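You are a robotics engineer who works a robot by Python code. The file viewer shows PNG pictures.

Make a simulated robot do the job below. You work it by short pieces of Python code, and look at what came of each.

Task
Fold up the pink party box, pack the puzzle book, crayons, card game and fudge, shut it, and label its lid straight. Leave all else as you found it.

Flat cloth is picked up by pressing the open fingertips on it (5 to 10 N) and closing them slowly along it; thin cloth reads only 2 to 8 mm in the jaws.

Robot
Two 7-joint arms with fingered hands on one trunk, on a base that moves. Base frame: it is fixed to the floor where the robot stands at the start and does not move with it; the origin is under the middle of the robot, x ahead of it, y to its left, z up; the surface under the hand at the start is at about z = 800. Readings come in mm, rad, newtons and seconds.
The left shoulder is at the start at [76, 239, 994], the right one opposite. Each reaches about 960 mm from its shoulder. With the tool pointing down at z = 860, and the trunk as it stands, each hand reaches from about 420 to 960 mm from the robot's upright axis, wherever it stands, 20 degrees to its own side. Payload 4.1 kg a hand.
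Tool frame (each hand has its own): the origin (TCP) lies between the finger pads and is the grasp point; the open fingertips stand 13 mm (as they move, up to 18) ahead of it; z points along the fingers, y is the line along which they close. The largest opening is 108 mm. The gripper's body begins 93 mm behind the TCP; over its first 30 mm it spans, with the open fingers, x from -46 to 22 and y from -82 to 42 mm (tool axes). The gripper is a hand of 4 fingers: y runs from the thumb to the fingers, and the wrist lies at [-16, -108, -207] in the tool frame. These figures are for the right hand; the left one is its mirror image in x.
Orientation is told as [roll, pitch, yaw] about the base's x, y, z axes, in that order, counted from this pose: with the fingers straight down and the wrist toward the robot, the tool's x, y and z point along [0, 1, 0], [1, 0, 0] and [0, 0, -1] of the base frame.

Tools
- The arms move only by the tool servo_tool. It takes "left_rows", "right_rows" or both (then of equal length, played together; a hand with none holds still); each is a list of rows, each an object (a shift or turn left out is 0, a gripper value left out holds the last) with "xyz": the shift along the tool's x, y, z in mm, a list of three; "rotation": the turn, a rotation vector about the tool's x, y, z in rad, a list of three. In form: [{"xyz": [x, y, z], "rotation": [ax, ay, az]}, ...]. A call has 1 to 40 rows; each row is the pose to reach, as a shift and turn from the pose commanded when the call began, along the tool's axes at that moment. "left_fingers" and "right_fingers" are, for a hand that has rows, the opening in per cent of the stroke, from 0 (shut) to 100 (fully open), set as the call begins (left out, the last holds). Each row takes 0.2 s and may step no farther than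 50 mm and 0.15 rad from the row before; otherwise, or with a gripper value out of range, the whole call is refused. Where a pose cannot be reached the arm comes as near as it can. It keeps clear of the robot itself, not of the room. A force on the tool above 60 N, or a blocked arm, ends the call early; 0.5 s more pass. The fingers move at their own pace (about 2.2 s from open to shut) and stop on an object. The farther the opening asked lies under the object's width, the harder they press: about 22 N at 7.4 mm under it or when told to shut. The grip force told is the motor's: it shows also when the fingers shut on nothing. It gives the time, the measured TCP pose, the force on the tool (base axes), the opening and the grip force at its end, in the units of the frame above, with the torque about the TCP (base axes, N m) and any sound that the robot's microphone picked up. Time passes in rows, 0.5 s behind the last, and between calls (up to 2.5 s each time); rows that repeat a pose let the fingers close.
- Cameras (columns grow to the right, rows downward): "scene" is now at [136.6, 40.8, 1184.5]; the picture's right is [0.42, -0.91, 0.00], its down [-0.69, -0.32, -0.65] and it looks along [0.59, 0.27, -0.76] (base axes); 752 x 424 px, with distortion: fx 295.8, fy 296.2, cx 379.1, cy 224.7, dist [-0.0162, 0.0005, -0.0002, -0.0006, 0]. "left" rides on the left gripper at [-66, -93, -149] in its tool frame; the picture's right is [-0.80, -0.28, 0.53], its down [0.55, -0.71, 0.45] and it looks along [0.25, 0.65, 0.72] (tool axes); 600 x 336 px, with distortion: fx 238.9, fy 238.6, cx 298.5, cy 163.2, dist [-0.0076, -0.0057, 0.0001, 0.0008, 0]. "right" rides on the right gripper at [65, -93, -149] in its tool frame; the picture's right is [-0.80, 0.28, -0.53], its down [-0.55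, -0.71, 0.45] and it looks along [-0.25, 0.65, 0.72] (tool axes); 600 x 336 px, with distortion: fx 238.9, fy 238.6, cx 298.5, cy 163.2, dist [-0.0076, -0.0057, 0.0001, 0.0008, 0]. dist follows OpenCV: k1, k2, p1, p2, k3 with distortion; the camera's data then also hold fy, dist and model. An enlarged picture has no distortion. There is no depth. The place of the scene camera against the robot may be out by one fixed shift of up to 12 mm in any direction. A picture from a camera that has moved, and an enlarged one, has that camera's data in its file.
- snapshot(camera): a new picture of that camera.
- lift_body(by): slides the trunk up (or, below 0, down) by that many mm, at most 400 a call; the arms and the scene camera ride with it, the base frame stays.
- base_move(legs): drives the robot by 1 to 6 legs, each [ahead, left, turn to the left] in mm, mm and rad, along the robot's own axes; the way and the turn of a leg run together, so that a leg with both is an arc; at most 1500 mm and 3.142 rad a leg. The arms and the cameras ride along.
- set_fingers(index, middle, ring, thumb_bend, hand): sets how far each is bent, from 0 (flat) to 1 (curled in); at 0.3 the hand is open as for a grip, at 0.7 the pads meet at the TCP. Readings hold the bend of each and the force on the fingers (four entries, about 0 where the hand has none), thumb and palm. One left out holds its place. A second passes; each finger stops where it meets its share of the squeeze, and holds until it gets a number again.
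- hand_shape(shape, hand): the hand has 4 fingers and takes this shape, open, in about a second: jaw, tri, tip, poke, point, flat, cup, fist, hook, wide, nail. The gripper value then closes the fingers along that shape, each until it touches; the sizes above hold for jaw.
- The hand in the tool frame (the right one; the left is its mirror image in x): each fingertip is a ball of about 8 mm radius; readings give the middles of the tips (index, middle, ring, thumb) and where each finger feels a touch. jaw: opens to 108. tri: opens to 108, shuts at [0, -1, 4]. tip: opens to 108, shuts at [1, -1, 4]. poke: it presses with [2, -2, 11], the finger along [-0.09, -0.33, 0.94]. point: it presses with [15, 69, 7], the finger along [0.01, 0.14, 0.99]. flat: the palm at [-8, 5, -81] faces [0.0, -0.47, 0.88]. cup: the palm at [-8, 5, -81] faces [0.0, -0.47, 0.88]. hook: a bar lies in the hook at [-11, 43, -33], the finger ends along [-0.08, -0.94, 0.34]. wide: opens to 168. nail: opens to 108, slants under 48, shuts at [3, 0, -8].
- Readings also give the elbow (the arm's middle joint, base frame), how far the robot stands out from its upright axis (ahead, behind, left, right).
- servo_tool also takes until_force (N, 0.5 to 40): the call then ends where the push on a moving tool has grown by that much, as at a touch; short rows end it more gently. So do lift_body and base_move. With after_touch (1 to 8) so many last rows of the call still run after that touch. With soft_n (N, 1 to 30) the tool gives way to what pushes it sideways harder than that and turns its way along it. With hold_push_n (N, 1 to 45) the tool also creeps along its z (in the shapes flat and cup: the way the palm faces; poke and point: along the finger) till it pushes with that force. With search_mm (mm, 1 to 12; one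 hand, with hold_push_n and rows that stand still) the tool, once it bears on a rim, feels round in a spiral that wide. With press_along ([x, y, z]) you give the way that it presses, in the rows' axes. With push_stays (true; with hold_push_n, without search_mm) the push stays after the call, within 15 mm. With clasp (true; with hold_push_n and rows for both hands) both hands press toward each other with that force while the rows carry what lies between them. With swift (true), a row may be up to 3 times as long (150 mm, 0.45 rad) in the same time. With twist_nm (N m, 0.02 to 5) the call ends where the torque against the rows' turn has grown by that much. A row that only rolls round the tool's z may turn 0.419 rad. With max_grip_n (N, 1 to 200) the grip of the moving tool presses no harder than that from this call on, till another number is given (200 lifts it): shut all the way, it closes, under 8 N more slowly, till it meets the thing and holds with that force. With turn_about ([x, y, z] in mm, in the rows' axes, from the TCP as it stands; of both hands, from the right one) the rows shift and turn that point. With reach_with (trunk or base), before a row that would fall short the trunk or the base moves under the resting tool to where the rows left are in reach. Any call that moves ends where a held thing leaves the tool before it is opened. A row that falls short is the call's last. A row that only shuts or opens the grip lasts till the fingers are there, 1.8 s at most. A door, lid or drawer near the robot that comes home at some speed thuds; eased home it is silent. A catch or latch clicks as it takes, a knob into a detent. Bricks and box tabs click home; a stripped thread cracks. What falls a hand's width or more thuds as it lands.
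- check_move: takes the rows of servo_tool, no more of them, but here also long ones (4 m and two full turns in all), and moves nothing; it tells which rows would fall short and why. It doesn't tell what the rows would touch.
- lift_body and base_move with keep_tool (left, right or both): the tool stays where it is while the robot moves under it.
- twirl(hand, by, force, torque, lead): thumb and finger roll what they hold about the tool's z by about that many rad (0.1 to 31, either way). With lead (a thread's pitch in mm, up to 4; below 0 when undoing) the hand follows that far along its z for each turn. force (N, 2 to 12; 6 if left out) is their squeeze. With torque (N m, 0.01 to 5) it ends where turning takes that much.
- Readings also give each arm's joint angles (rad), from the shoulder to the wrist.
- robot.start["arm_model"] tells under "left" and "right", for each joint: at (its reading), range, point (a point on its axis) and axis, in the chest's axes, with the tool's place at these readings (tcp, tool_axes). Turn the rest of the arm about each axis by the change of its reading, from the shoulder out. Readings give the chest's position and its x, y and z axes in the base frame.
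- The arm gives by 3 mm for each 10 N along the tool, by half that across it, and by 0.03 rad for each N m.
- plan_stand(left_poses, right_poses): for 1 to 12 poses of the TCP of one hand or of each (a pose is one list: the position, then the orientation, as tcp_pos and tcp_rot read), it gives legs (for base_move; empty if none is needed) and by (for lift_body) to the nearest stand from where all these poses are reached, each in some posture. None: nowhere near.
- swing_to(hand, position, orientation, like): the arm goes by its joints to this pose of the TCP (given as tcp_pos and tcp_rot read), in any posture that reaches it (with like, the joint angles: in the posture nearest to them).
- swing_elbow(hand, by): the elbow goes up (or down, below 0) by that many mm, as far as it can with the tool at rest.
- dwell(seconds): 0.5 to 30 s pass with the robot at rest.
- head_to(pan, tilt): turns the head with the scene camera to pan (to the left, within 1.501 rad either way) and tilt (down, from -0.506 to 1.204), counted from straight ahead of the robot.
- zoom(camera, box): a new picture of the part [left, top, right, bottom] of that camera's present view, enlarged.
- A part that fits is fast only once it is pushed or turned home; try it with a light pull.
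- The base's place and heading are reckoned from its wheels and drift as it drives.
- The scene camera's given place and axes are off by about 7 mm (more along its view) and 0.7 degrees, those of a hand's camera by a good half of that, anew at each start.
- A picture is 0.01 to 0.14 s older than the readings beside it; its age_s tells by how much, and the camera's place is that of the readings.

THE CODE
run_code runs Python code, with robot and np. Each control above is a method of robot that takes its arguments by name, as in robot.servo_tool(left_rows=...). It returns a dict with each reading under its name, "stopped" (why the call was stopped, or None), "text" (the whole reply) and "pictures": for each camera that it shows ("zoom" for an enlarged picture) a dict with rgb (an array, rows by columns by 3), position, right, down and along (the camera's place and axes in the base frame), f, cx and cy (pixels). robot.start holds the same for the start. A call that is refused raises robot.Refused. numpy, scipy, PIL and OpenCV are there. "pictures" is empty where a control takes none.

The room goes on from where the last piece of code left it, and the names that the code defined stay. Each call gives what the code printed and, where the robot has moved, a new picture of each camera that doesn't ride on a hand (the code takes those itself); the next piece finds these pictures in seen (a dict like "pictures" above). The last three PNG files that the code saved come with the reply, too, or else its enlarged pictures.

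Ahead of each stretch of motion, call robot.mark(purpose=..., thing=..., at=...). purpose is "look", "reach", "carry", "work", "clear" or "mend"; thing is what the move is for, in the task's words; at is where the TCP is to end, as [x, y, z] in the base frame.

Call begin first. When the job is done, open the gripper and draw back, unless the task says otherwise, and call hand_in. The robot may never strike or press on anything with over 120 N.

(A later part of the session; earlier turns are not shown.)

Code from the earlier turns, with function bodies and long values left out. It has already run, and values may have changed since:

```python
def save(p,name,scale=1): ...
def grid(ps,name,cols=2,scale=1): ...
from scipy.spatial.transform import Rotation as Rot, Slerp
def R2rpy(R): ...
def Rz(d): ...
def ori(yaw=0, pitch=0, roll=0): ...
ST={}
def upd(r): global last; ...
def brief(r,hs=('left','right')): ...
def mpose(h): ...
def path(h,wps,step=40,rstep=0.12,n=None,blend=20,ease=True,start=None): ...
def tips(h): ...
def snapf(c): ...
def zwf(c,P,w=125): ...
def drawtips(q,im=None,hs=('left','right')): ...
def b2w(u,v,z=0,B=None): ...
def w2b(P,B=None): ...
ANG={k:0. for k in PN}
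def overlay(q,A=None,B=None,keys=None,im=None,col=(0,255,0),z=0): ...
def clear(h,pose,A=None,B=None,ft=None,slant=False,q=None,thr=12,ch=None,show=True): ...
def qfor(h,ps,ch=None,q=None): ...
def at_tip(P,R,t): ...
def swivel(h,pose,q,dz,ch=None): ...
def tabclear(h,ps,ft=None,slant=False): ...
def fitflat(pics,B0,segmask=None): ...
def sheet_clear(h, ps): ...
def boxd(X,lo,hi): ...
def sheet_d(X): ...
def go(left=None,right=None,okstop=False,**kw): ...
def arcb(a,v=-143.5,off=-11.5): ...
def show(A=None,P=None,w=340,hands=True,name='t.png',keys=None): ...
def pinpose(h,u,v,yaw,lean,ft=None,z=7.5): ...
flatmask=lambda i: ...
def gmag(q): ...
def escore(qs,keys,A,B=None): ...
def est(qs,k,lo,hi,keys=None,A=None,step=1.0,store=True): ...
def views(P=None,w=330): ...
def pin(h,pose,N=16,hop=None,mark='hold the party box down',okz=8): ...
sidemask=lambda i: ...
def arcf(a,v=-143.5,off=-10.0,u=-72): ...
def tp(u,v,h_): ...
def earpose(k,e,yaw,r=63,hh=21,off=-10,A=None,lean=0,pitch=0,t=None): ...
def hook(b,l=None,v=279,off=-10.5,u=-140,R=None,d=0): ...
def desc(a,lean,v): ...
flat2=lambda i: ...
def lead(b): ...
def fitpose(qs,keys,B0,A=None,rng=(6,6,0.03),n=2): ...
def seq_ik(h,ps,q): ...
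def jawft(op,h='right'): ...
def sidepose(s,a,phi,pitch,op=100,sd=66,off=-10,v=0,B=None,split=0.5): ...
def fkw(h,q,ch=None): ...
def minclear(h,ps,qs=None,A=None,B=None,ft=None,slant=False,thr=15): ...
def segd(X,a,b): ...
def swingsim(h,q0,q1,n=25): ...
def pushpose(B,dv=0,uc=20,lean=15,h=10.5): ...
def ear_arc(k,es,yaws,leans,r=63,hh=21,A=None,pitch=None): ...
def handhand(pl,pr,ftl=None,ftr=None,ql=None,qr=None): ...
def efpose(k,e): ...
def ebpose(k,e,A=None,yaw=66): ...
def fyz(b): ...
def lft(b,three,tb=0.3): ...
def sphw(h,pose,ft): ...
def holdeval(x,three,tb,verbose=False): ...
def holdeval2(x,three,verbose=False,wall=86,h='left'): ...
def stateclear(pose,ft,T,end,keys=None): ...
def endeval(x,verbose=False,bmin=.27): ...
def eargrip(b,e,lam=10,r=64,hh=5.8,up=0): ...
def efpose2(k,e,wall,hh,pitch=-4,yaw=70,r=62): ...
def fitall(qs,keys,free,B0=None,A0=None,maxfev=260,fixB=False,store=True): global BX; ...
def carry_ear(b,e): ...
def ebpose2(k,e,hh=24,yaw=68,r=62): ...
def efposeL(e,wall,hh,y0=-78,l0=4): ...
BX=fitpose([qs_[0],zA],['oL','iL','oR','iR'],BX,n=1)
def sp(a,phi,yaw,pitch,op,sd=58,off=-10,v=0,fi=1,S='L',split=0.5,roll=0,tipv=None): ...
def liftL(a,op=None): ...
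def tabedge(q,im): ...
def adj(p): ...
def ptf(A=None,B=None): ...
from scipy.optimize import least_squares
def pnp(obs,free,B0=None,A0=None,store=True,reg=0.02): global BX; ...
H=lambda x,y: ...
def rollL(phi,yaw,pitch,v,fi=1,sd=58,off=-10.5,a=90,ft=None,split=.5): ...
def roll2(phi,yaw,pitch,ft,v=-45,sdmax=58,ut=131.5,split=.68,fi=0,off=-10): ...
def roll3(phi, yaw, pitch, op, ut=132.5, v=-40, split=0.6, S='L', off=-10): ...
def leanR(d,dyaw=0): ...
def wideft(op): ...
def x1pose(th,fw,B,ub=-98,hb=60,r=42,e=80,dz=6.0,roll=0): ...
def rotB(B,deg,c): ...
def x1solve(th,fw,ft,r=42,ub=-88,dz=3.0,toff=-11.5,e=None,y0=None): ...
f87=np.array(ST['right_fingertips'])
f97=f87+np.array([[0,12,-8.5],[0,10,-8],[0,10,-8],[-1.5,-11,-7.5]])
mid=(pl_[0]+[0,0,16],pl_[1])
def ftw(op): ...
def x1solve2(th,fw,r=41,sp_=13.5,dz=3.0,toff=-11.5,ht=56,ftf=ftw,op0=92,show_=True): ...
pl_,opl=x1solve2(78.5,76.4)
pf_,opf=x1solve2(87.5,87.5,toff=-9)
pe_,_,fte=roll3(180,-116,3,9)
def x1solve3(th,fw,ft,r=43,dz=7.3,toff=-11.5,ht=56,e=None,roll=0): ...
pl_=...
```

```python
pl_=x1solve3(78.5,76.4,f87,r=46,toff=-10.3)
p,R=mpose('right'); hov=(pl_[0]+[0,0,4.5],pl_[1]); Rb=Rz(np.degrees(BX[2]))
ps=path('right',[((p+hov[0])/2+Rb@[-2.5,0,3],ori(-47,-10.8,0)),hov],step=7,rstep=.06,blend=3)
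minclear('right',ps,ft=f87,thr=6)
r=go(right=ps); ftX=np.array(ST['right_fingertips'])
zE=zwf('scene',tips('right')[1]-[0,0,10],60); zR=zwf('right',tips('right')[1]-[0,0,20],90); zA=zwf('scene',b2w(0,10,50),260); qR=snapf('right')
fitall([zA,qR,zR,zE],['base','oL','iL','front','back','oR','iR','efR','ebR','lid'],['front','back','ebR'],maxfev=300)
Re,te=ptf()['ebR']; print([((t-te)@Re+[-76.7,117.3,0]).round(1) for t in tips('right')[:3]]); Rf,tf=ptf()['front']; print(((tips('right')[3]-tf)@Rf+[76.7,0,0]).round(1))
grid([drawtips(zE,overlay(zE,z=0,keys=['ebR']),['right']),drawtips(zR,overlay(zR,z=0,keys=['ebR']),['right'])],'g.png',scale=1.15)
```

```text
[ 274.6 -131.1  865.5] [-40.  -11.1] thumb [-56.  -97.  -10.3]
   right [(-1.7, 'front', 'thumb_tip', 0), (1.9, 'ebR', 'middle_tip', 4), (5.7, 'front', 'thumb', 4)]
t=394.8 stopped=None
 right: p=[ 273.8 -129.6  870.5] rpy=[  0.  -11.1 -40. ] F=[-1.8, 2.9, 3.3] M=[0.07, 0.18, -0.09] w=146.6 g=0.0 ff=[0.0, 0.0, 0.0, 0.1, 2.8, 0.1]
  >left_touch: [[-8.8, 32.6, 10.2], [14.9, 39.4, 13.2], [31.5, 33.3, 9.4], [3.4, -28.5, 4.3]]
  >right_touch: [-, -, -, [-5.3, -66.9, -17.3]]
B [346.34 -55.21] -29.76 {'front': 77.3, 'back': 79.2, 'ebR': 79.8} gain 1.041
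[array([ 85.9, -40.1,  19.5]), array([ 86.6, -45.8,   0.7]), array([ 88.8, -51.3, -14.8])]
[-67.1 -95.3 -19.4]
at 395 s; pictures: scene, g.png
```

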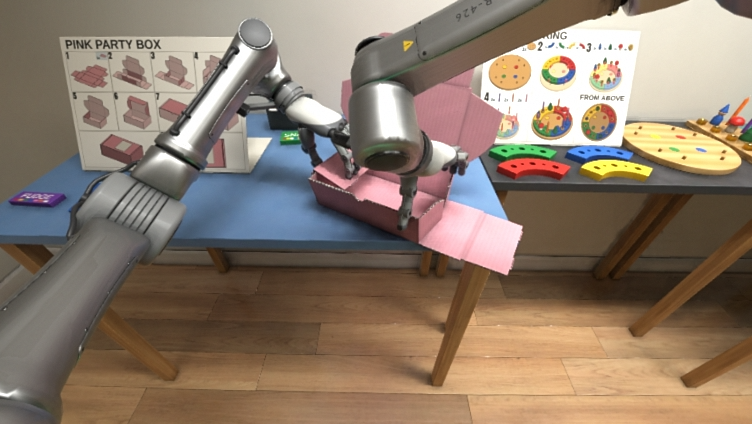

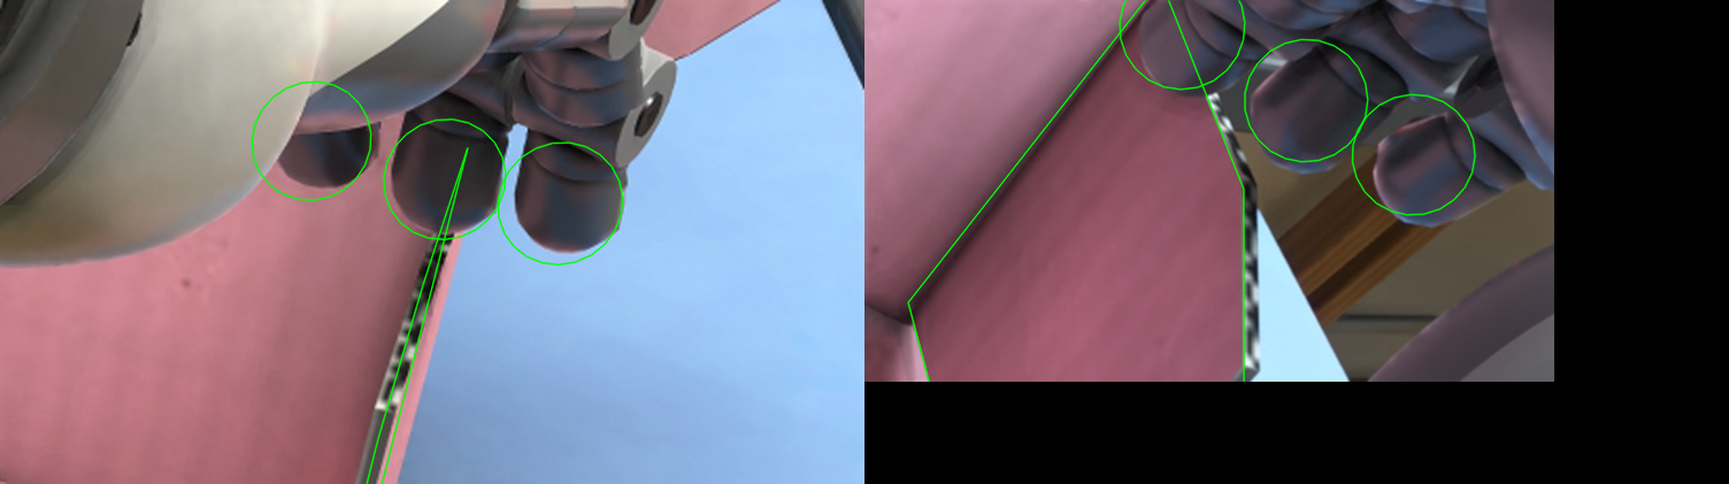

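```python
print(ftX,ST['left_fingertips'])
p,R=mpose('right'); pl0,Rl0=mpose('left'); ftL=np.array(ST['left_fingertips']); th_=pl0+Rl0@ftL[3]
def leftpitch(d): return at_tip(th_,Rl0@Rot.from_rotvec([0,0,0]).as_matrix() if d==0 else Rot.from_rotvec(Rz(np.degrees(BX[2]))@[1,0,0]*np.radians(-d)).as_matrix()@Rl0,ftL[3])
print([w2b(leftpitch(12)[0]+leftpitch(12)[1]@t).round(1) for t in ftL])
assert w2b(leftpitch(12)[0]+leftpitch(12)[1]@ftL[0])[2]>75
rr=[(p+[0,0,-d],R) for d in (3.5,6,7.5,8,8)]; ll=[leftpitch(d) for d in (0,2,6,10,12)]
robot.mark(purpose='work',thing='hold the front and back walls of the pink party box upright',at=list(map(float,rr[-1][0])))
r=go(left=ll,right=rr,okstop=True); print(ST['right_fingertips'])
def look2():
    global zE,zR,zA,qR
    zE=zwf('scene',tips('right')[1]-[0,0,10],60); zR=zwf('right',tips('right')[1]-[0,0,20],90); zA=zwf('scene',b2w(0,10,50),260); qR=snapf('right')
    fitall([zA,qR,zR,zE],['base','oL','front','back','oR','iR','efR','ebR','lid','dR'],['front','back','ebR','lid'],maxfev=450)
    Re,te=ptf()['ebR']; print([((t-te)@Re+[-76.7,117.3,0]).round(1) for t in tips('right')[:3]]); Rf,tf=ptf()['front']; print(((tips('right')[3]-tf)@Rf+[76.7,0,0]).round(1))
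    save(overlay(zA,z=1.5),'t.png',1.7); grid([drawtips(zE,overlay(zE,z=0,keys=['ebR']),['right']),overlay(qR,z=1.5)],'g.png',scale=1.15)
look2()
```

```text
[[  9.1  79.4  -8.8]
 [-10.5  81.   -9.7]
 [-26.9  82.2 -12.1]
 [ -9.8 -83.8  -8.9]] [[-9.0, 36.2, 4.3], [9.9, 38.8, 4.7], [27.9, 32.9, -0.2], [3.3, -34.7, 3.0]]
[array([ 65. , -38.1,  80.4]), array([ 64.3, -19. ,  81.1]), array([73.5, -1.8, 82.8]), array([130.3, -32.5,  50.8])]
t=396.3 stopped=None
 left: p=[369.1  49.3 871.7] rpy=[  -0.8  -25.6 -113.8] F=[1.1, 1.7, 0.7] M=[-0.01, 0.02, 0.01] w=44.4 g=1.5 ff=[0.9, 0.3, 0.0, 0.0, 2.2, 0.1]
 right: p=[ 275.8 -130.6  862.6] rpy=[  0.1 -11.5 -40.1] F=[-0.1, -0.2, 3.5] M=[-0.12, -0.14, -0.03] w=146.6 g=0.0 ff=[0.0, 3.0, 0.0, 0.0, 0.2, 0.0]
  >left_touch: [[-9.1, 25.1, 9.1], -, -, [1.5, -24.5, 6.0]]
  >right_touch: [-, [-10.1, 84.2, -1.2], -, -]
[[9.1, 79.4, -8.8], [-9.9, 82.6, -8.8], [-26.9, 82.2, -12.1], [-10.8, -79.6, -8.1]]
B [349.82 -59.66] -28.33 {'front': 82.4, 'back': 76.4, 'ebR': 76.5, 'lid': 0.5} gain 1.909
[array([ 75.2, -46.5,  24.7]), array([ 75.6, -51.9,   6.2]), array([ 77.6, -60.7,  -8.6])]
[-56.8 -91.9 -27.7]
at 396 s; pictures: scene, t.png, g.png
```

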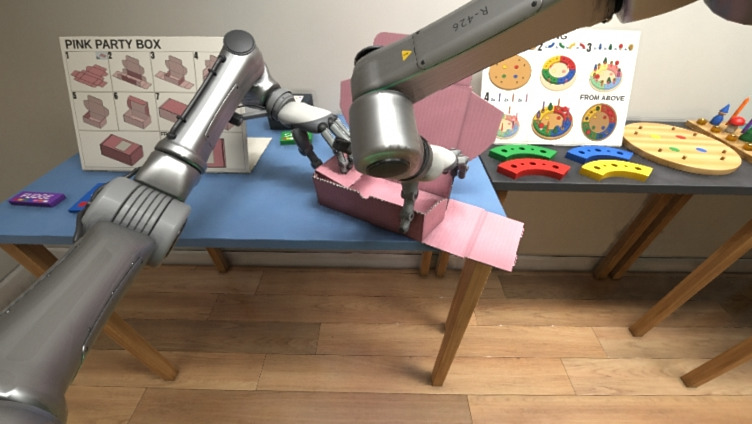

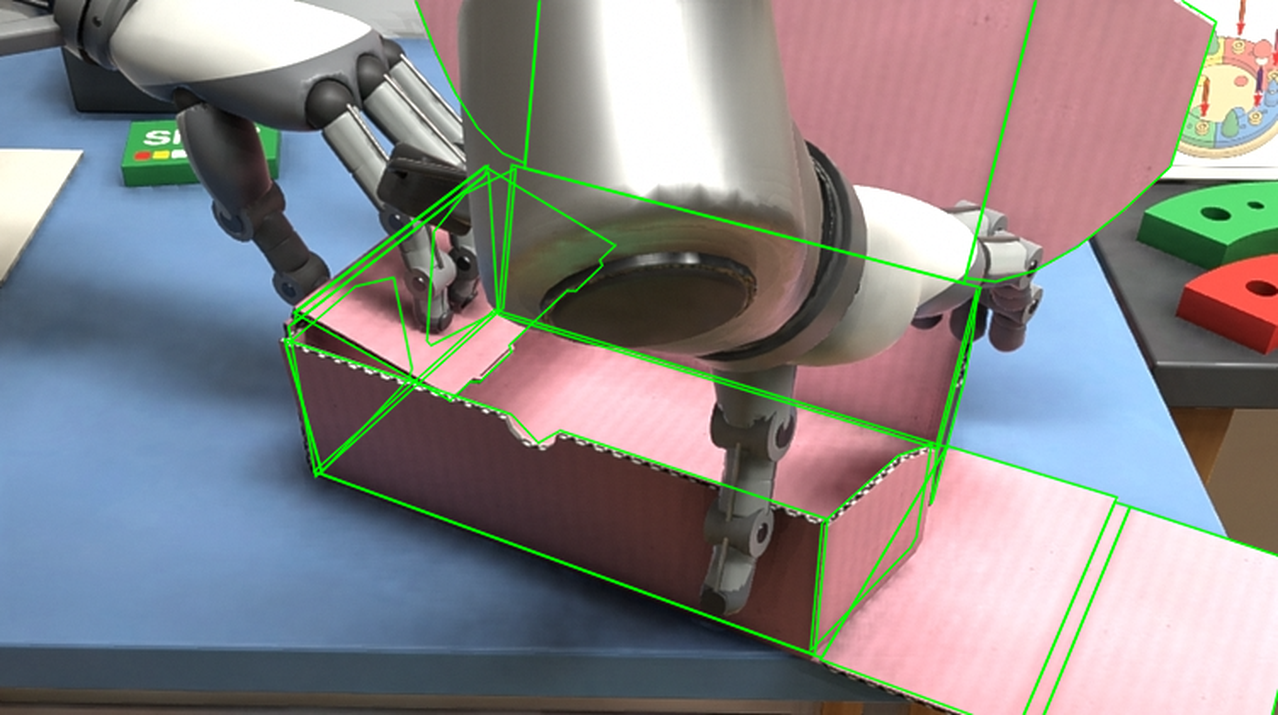

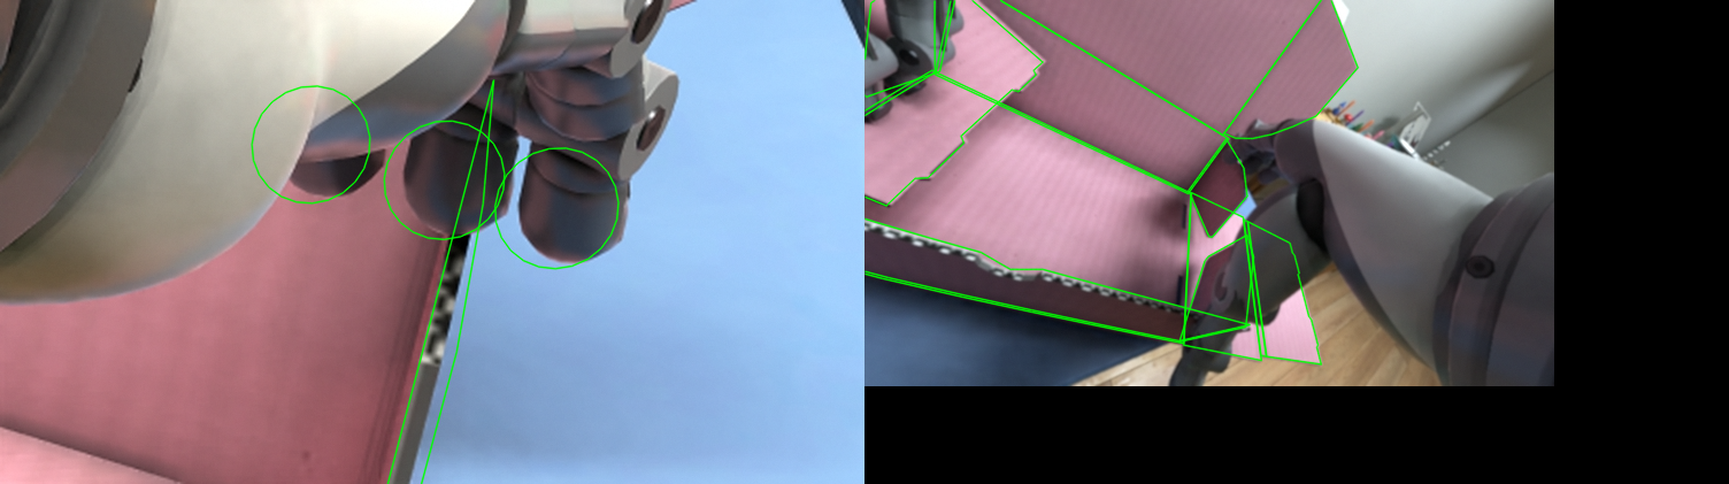

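```python
zF=zwf('right',b2w(-112,50,40),120); zG=zwf('right',b2w(40,30,50),200); zLl=snapf('left')
best=None
for b0,e0_ in((77,84),(81,84),(84,84)):
    B,A=fitall([zA,qR,zF,zE,zG],['base','oL','front','back','oR','iR','efR','ebR','lid','dR'],['front','back','ebR','lid'],A0={'back':b0,'ebR':e0_,'lid':78-b0+1},maxfev=400,store=False)
    s=escore([zA,qR,zF,zE,zG],['base','oL','front','back','oR','iR','efR','ebR','lid','dR'],A,B); print(round(s))
    if best is None or s>best[0]: best=(s,B,A)
BX=best[1]; ANG.update(best[2])
Re,te=ptf()['ebR']; print([((t-te)@Re+[-76.7,117.3,0]).round(1) for t in tips('right')[:3]]); Rf,tf=ptf()['front']; print(((tips('right')[3]-tf)@Rf+[76.7,0,0]).round(1))
print([w2b(t).round(1) for t in tips('left')],ST['left_fingertips'])
grid([overlay(zF,z=1.5),overlay(zG,z=1.5),drawtips(zE,overlay(zE,z=0,keys=['ebR']),['right']),overlay(zLl,z=1.5)],'g.png')
```

```text
B [349.05 -58.7 ] -28.04 {'front': 83.7, 'back': 76.0, 'ebR': 81.0, 'lid': 2.8} gain 1.064
279017
B [349.45 -58.85] -28.17 {'front': 83.1, 'back': 77.2, 'ebR': 83.6, 'lid': 0.7} gain 1.084
271002
B [349.48 -58.81] -28.2 {'front': 83.4, 'back': 75.6, 'ebR': 78.4, 'lid': 4.6} gain 1.176
285082
[array([ 74.6, -48.1,  22.5]), array([ 75. , -52.9,   3.9]), array([ 76.9, -61.2, -11.2])]
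[-56.2 -92.2 -28.2]
[array([ 76.1, -40.8,  77.2]), array([ 76. , -21.9,  77.2]), array([78.1, -4.6, 81. ]), array([130.9, -32.5,  52.4])] [[-9.1, 29.0, 4.1], [9.8, 30.4, 4.5], [27.1, 31.3, 0.4], [3.3, -30.4, 2.9]]
at 396 s; pictures: g.png
```

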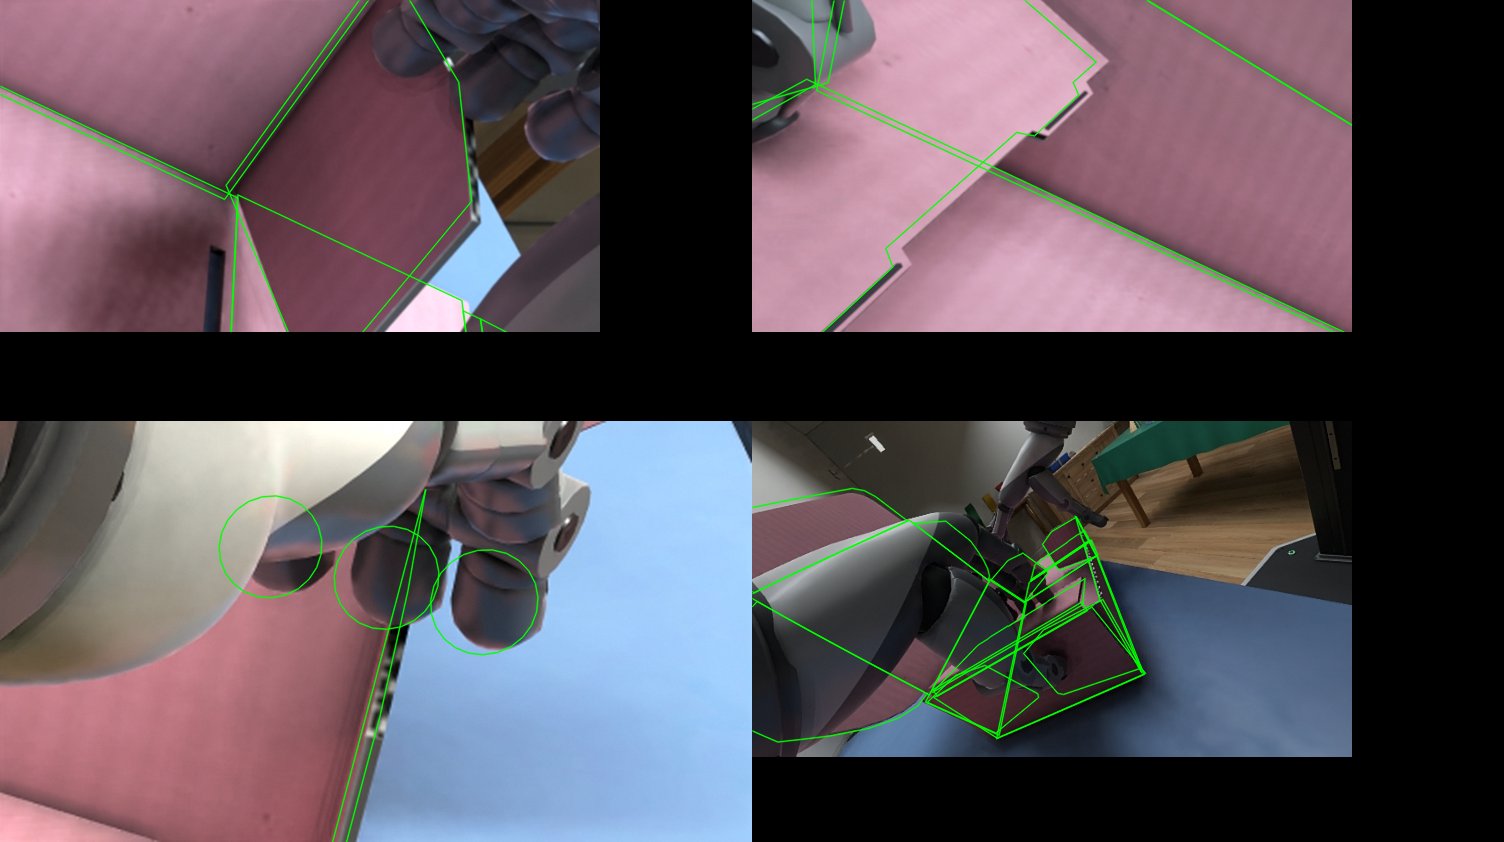

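```python
ANG['back']=79.3; ANG['lid']=1.2; ANG['ebR']=81
p,R=mpose('right'); Rb=Rz(np.degrees(BX[2]))
rows=[(p+Rb@[-0.3*k,0,0.45*k],R) for k in (0,1,2,3,4,5,5)]
r=go(right=rows,rf=78,okstop=True); print(ST['right_fingertips'],ST['left_contact_force'],ST['left_finger forces'])
def look3(A0=None):
    global zE,zF,zA,qR,BX
    zE=zwf('scene',tips('right')[1]-[0,0,10],60); zF=zwf('right',b2w(-112,45,40),150); zA=zwf('scene',b2w(0,10,50),260); qR=snapf('right')
    fitall([zA,qR,zF],['base','oL','front','back','oR','iR','efR','ebR','lid','dR'],['front','back','ebR'],A0=A0,maxfev=450)
    Re,te=ptf()['ebR']; print([((t-te)@Re+[-76.7,117.3,0]).round(1) for t in tips('right')[:3]]); Rf,tf=ptf()['front']; print(((tips('right')[3]-tf)@Rf+[76.7,0,0]).round(1))
    save(overlay(zA,z=1.5),'t.png',1.7); grid([drawtips(zE,overlay(zE,z=0,keys=['ebR']),['right']),overlay(qR,z=1.5),overlay(zF,z=1.5),zF['rgb']],'g.png',scale=1.0)
look3({'front':87,'back':86,'ebR':82})
```

```text
t=398.2 stopped=None
 right: p=[ 272.8 -131.1  865.9] rpy=[  0.  -12.1 -40.2] F=[-2.4, 0.8, 6.1] M=[-0.37, -0.35, -0.11] w=130.2 g=0.1 ff=[0.1, 6.2, 0.1, 0.0, 0.0, 0.1]
  >left_touch: [[-8.9, 24.5, 8.6], -, -, [2.0, -24.9, 6.6]]
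  >right_touch: [-, [-10.1, 75.9, 6.0], -, -]
[[8.8, 73.3, -2.5], [-10.1, 72.8, -2.2], [-26.7, 73.9, -5.9], [-8.8, -72.7, -3.5]] [-0.1, -0.5, 1.7] [0.8, 0.0, 0.0, 0.0, 0.6, 0.0]
B [349.86 -59.07] -28.31 {'front': 83.5, 'back': 84.4, 'ebR': 82.5} gain 1.101
[array([ 77.5, -44.9,  17.3]), array([ 76.7, -51.5,  -0.4]), array([ 80.2, -57. , -16.1])]
[-55.1 -93.8 -23. ]
at 398 s; pictures: scene, t.png, g.png
```

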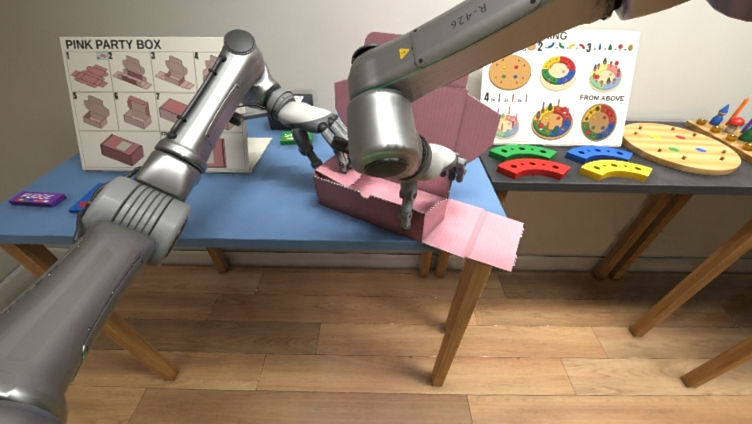

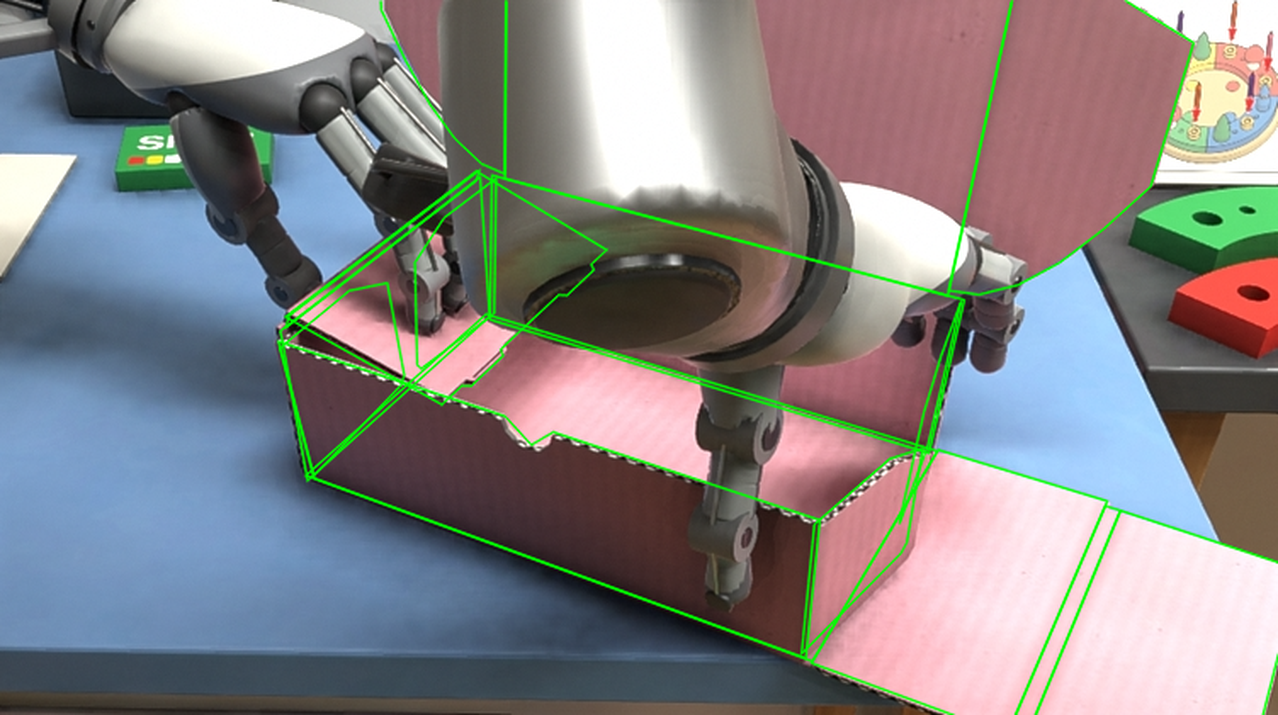

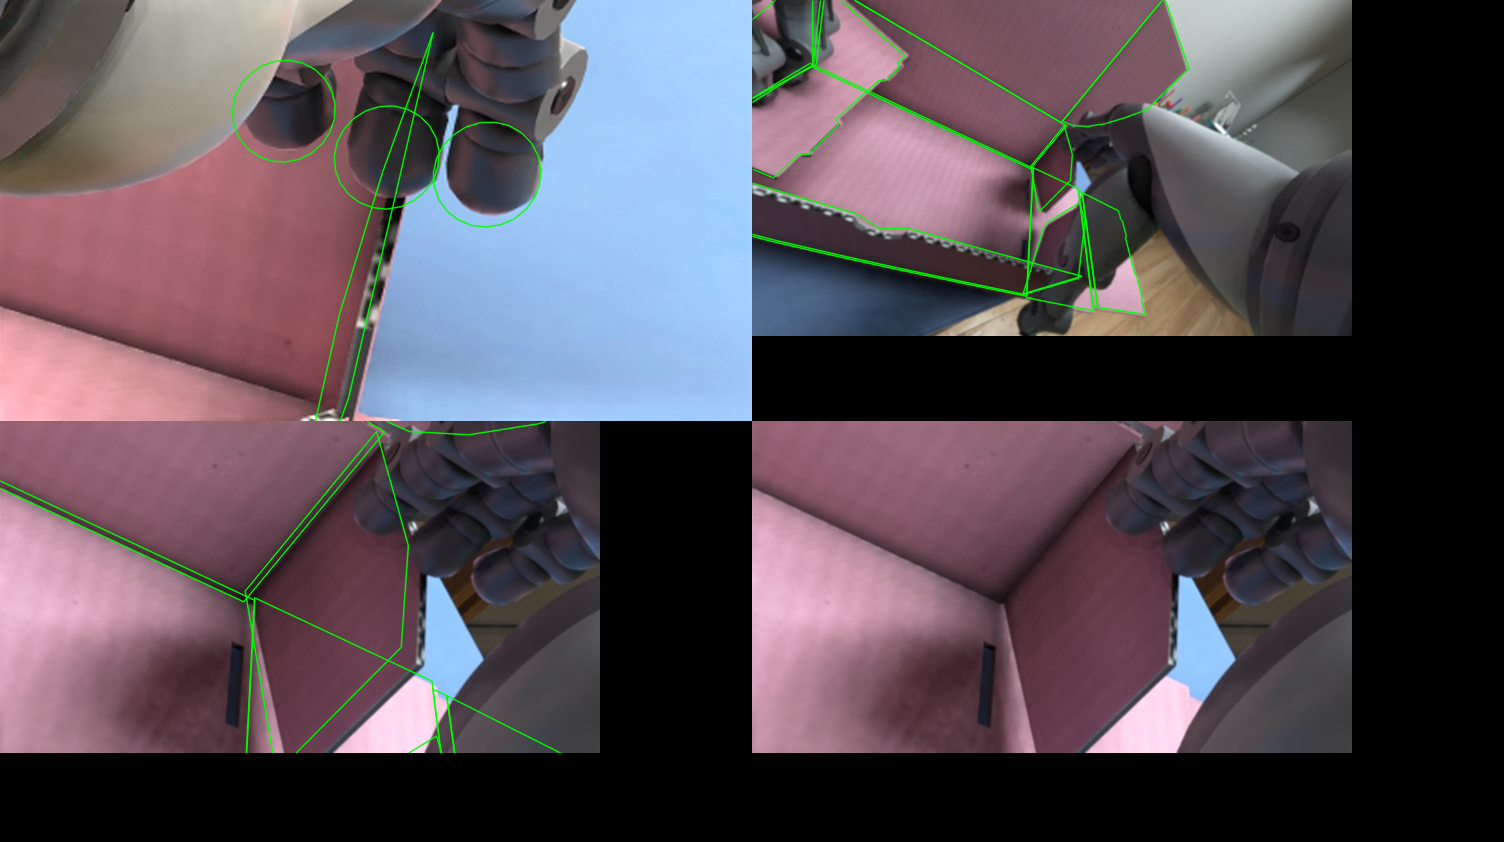

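```python
print(ST['right_bend'])
p,R=mpose('right'); Rb=Rz(np.degrees(BX[2]))
r=go(right=[(p+Rb@[-1.3,0,-0.7],R),(p+Rb@[-2.6,0,-1.4],R)],okstop=True,quiet=True)
r=upd(robot.set_fingers(thumb_bend=0.34,hand='right')); brief(r); print(ST['right_fingertips'],ST['right_bend'])
look3({'front':86,'back':87,'ebR':81})
```

```text
[0.25, 0.24, 0.23, 0.0]
t=400.7 stopped=None
 left: p=[369.1  49.4 870.8] rpy=[  -0.9  -25.6 -113.8] F=[-1.3, 0.5, 1.3] M=[-0.03, 0.01, 0.05] w=46.2 g=0.5 ff=[0.8, 0.3, 0.0, 0.0, 0.7, 0.1]
 right: p=[ 272.  -129.2  864.8] rpy=[  0.  -11.4 -40.1] F=[0.0, 0.9, 2.2] M=[-0.11, -0.13, -0.02] w=118.4 g=1.2 ff=[0.0, 1.9, 0.0, 0.1, 0.0, 0.1]
  >left_mean force: [-0.2, 0.55, 1.1]
  >left_touch: [[-9.4, 24.8, 9.1], -, -, [2.5, -24.7, 7.2]]
  >right_mean force: [-0.74, 0.21, 2.42]
  >right_touch: [-, [-8.7, 76.1, 5.1], -, -]
[[8.8, 73.3, -2.5], [-10.0, 73.4, -3.1], [-26.7, 73.9, -5.9], [-7.6, -60.1, 1.1]] [0.25, 0.25, 0.23, 0.14]
B [348.47 -58.58] -27.82 {'front': 85.3, 'back': 88.5, 'ebR': 78.8} gain 1.099
[array([ 78.7, -38.6,  20.5]), array([ 79.2, -46.1,   3.3]), array([ 81.9, -52.9, -12. ])]
[-51.1 -93.1 -12.8]
at 401 s; pictures: scene, t.png, g.png
```

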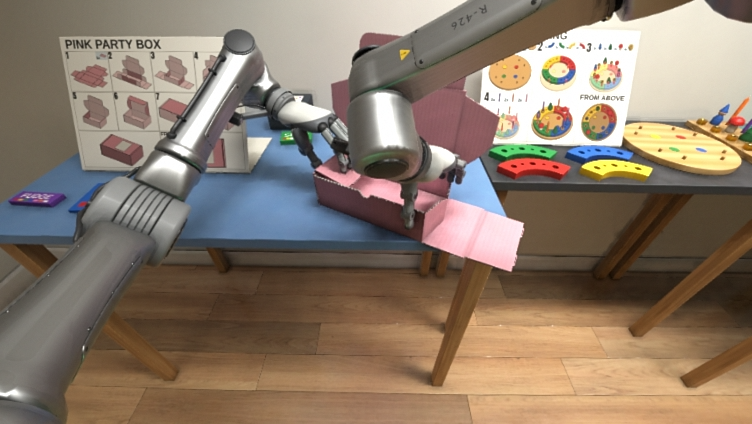

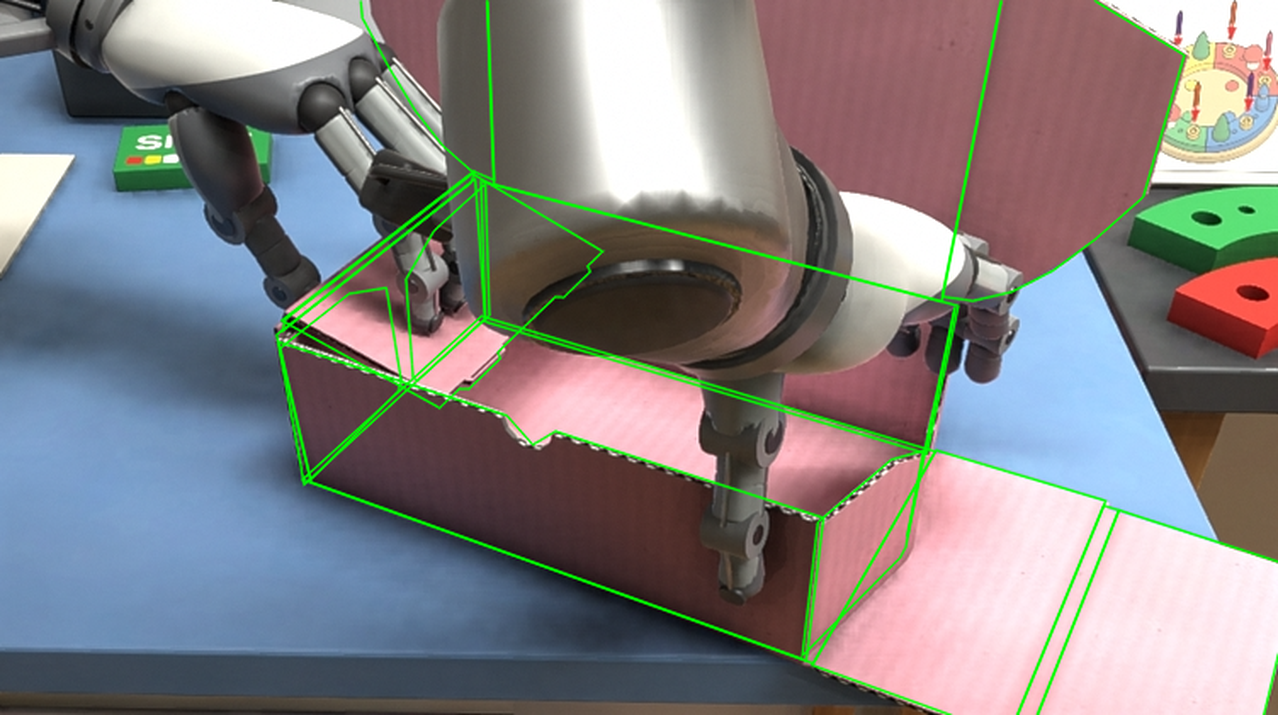

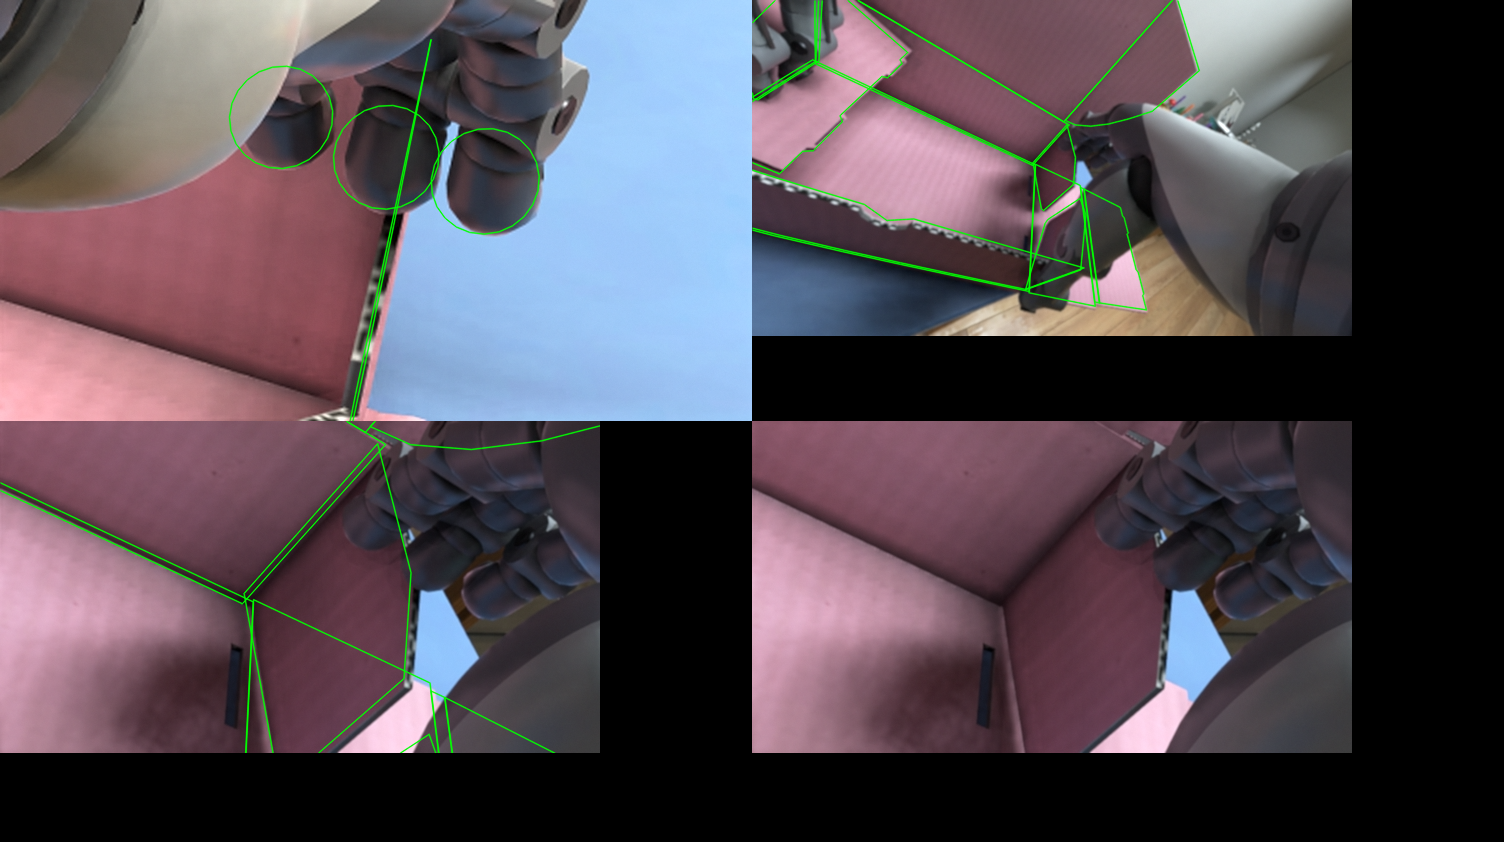

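```python
r=upd(robot.dwell(seconds=0.5)); brief(r); print(ST['right_fingertips'],ST['right_bend'])
look3()
zC=zwf('scene',b2w(115,-70,70),60); zL=zwf('left',b2w(115,-70,70),130)
fitall([zA,zC,zL,qR],['oL','brL','iL'],['oL','brL','iL'],A0={'oL':89,'brL':45,'iL':60},fixB=True,maxfev=150)
grid([zC['rgb'],zL['rgb'],overlay(zC,z=1.5),overlay(zL,z=1.5)],'h.png')
```

```text
t=401.2 stopped=None
 left: p=[369.   49.4 870.8] rpy=[  -0.9  -25.6 -113.8] F=[-0.7, 0.1, 1.3] M=[-0.01, -0.01, 0.01] w=46.2 g=0.7 ff=[0.9, 0.2, 0.0, 0.0, 0.7, 0.0]
 right: p=[ 271.9 -129.2  864.8] rpy=[  0.  -11.4 -40.1] F=[0.0, 0.1, 2.7] M=[-0.11, -0.08, 0.0] w=121.7 g=0.9 ff=[0.0, 1.9, 0.0, 0.0, 0.1, 0.0]
  >left_mean force: [0.1, 0.67, 1.17]
  >left_touch: [[-8.8, 24.8, 8.2], -, -, [1.6, -24.7, 7.4]]
  >right_mean force: [-0.6, 0.0, 2.18]
  >right_touch: [-, [-9.3, 76.6, 5.2], -, -]
[[8.8, 73.3, -2.5], [-10.0, 73.4, -3.1], [-26.7, 73.9, -5.9], [-8.1, -62.9, 1.5]] [0.25, 0.25, 0.23, 0.15]
B [349.12 -58.56] -28.13 {'front': 84.8, 'back': 88.3, 'ebR': 78.3} gain 1.016
[array([ 78.5, -38.8,  20.7]), array([ 79. , -46.4,   3.5]), array([ 81.7, -53.3, -11.7])]
[-50.5 -93.9 -15.3]
B [349.12 -58.56] -28.13 {'oL': 87.4, 'brL': 44.1, 'iL': 61.8} gain 1.233
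at 401 s; pictures: scene, t.png, g.png, h.png
```

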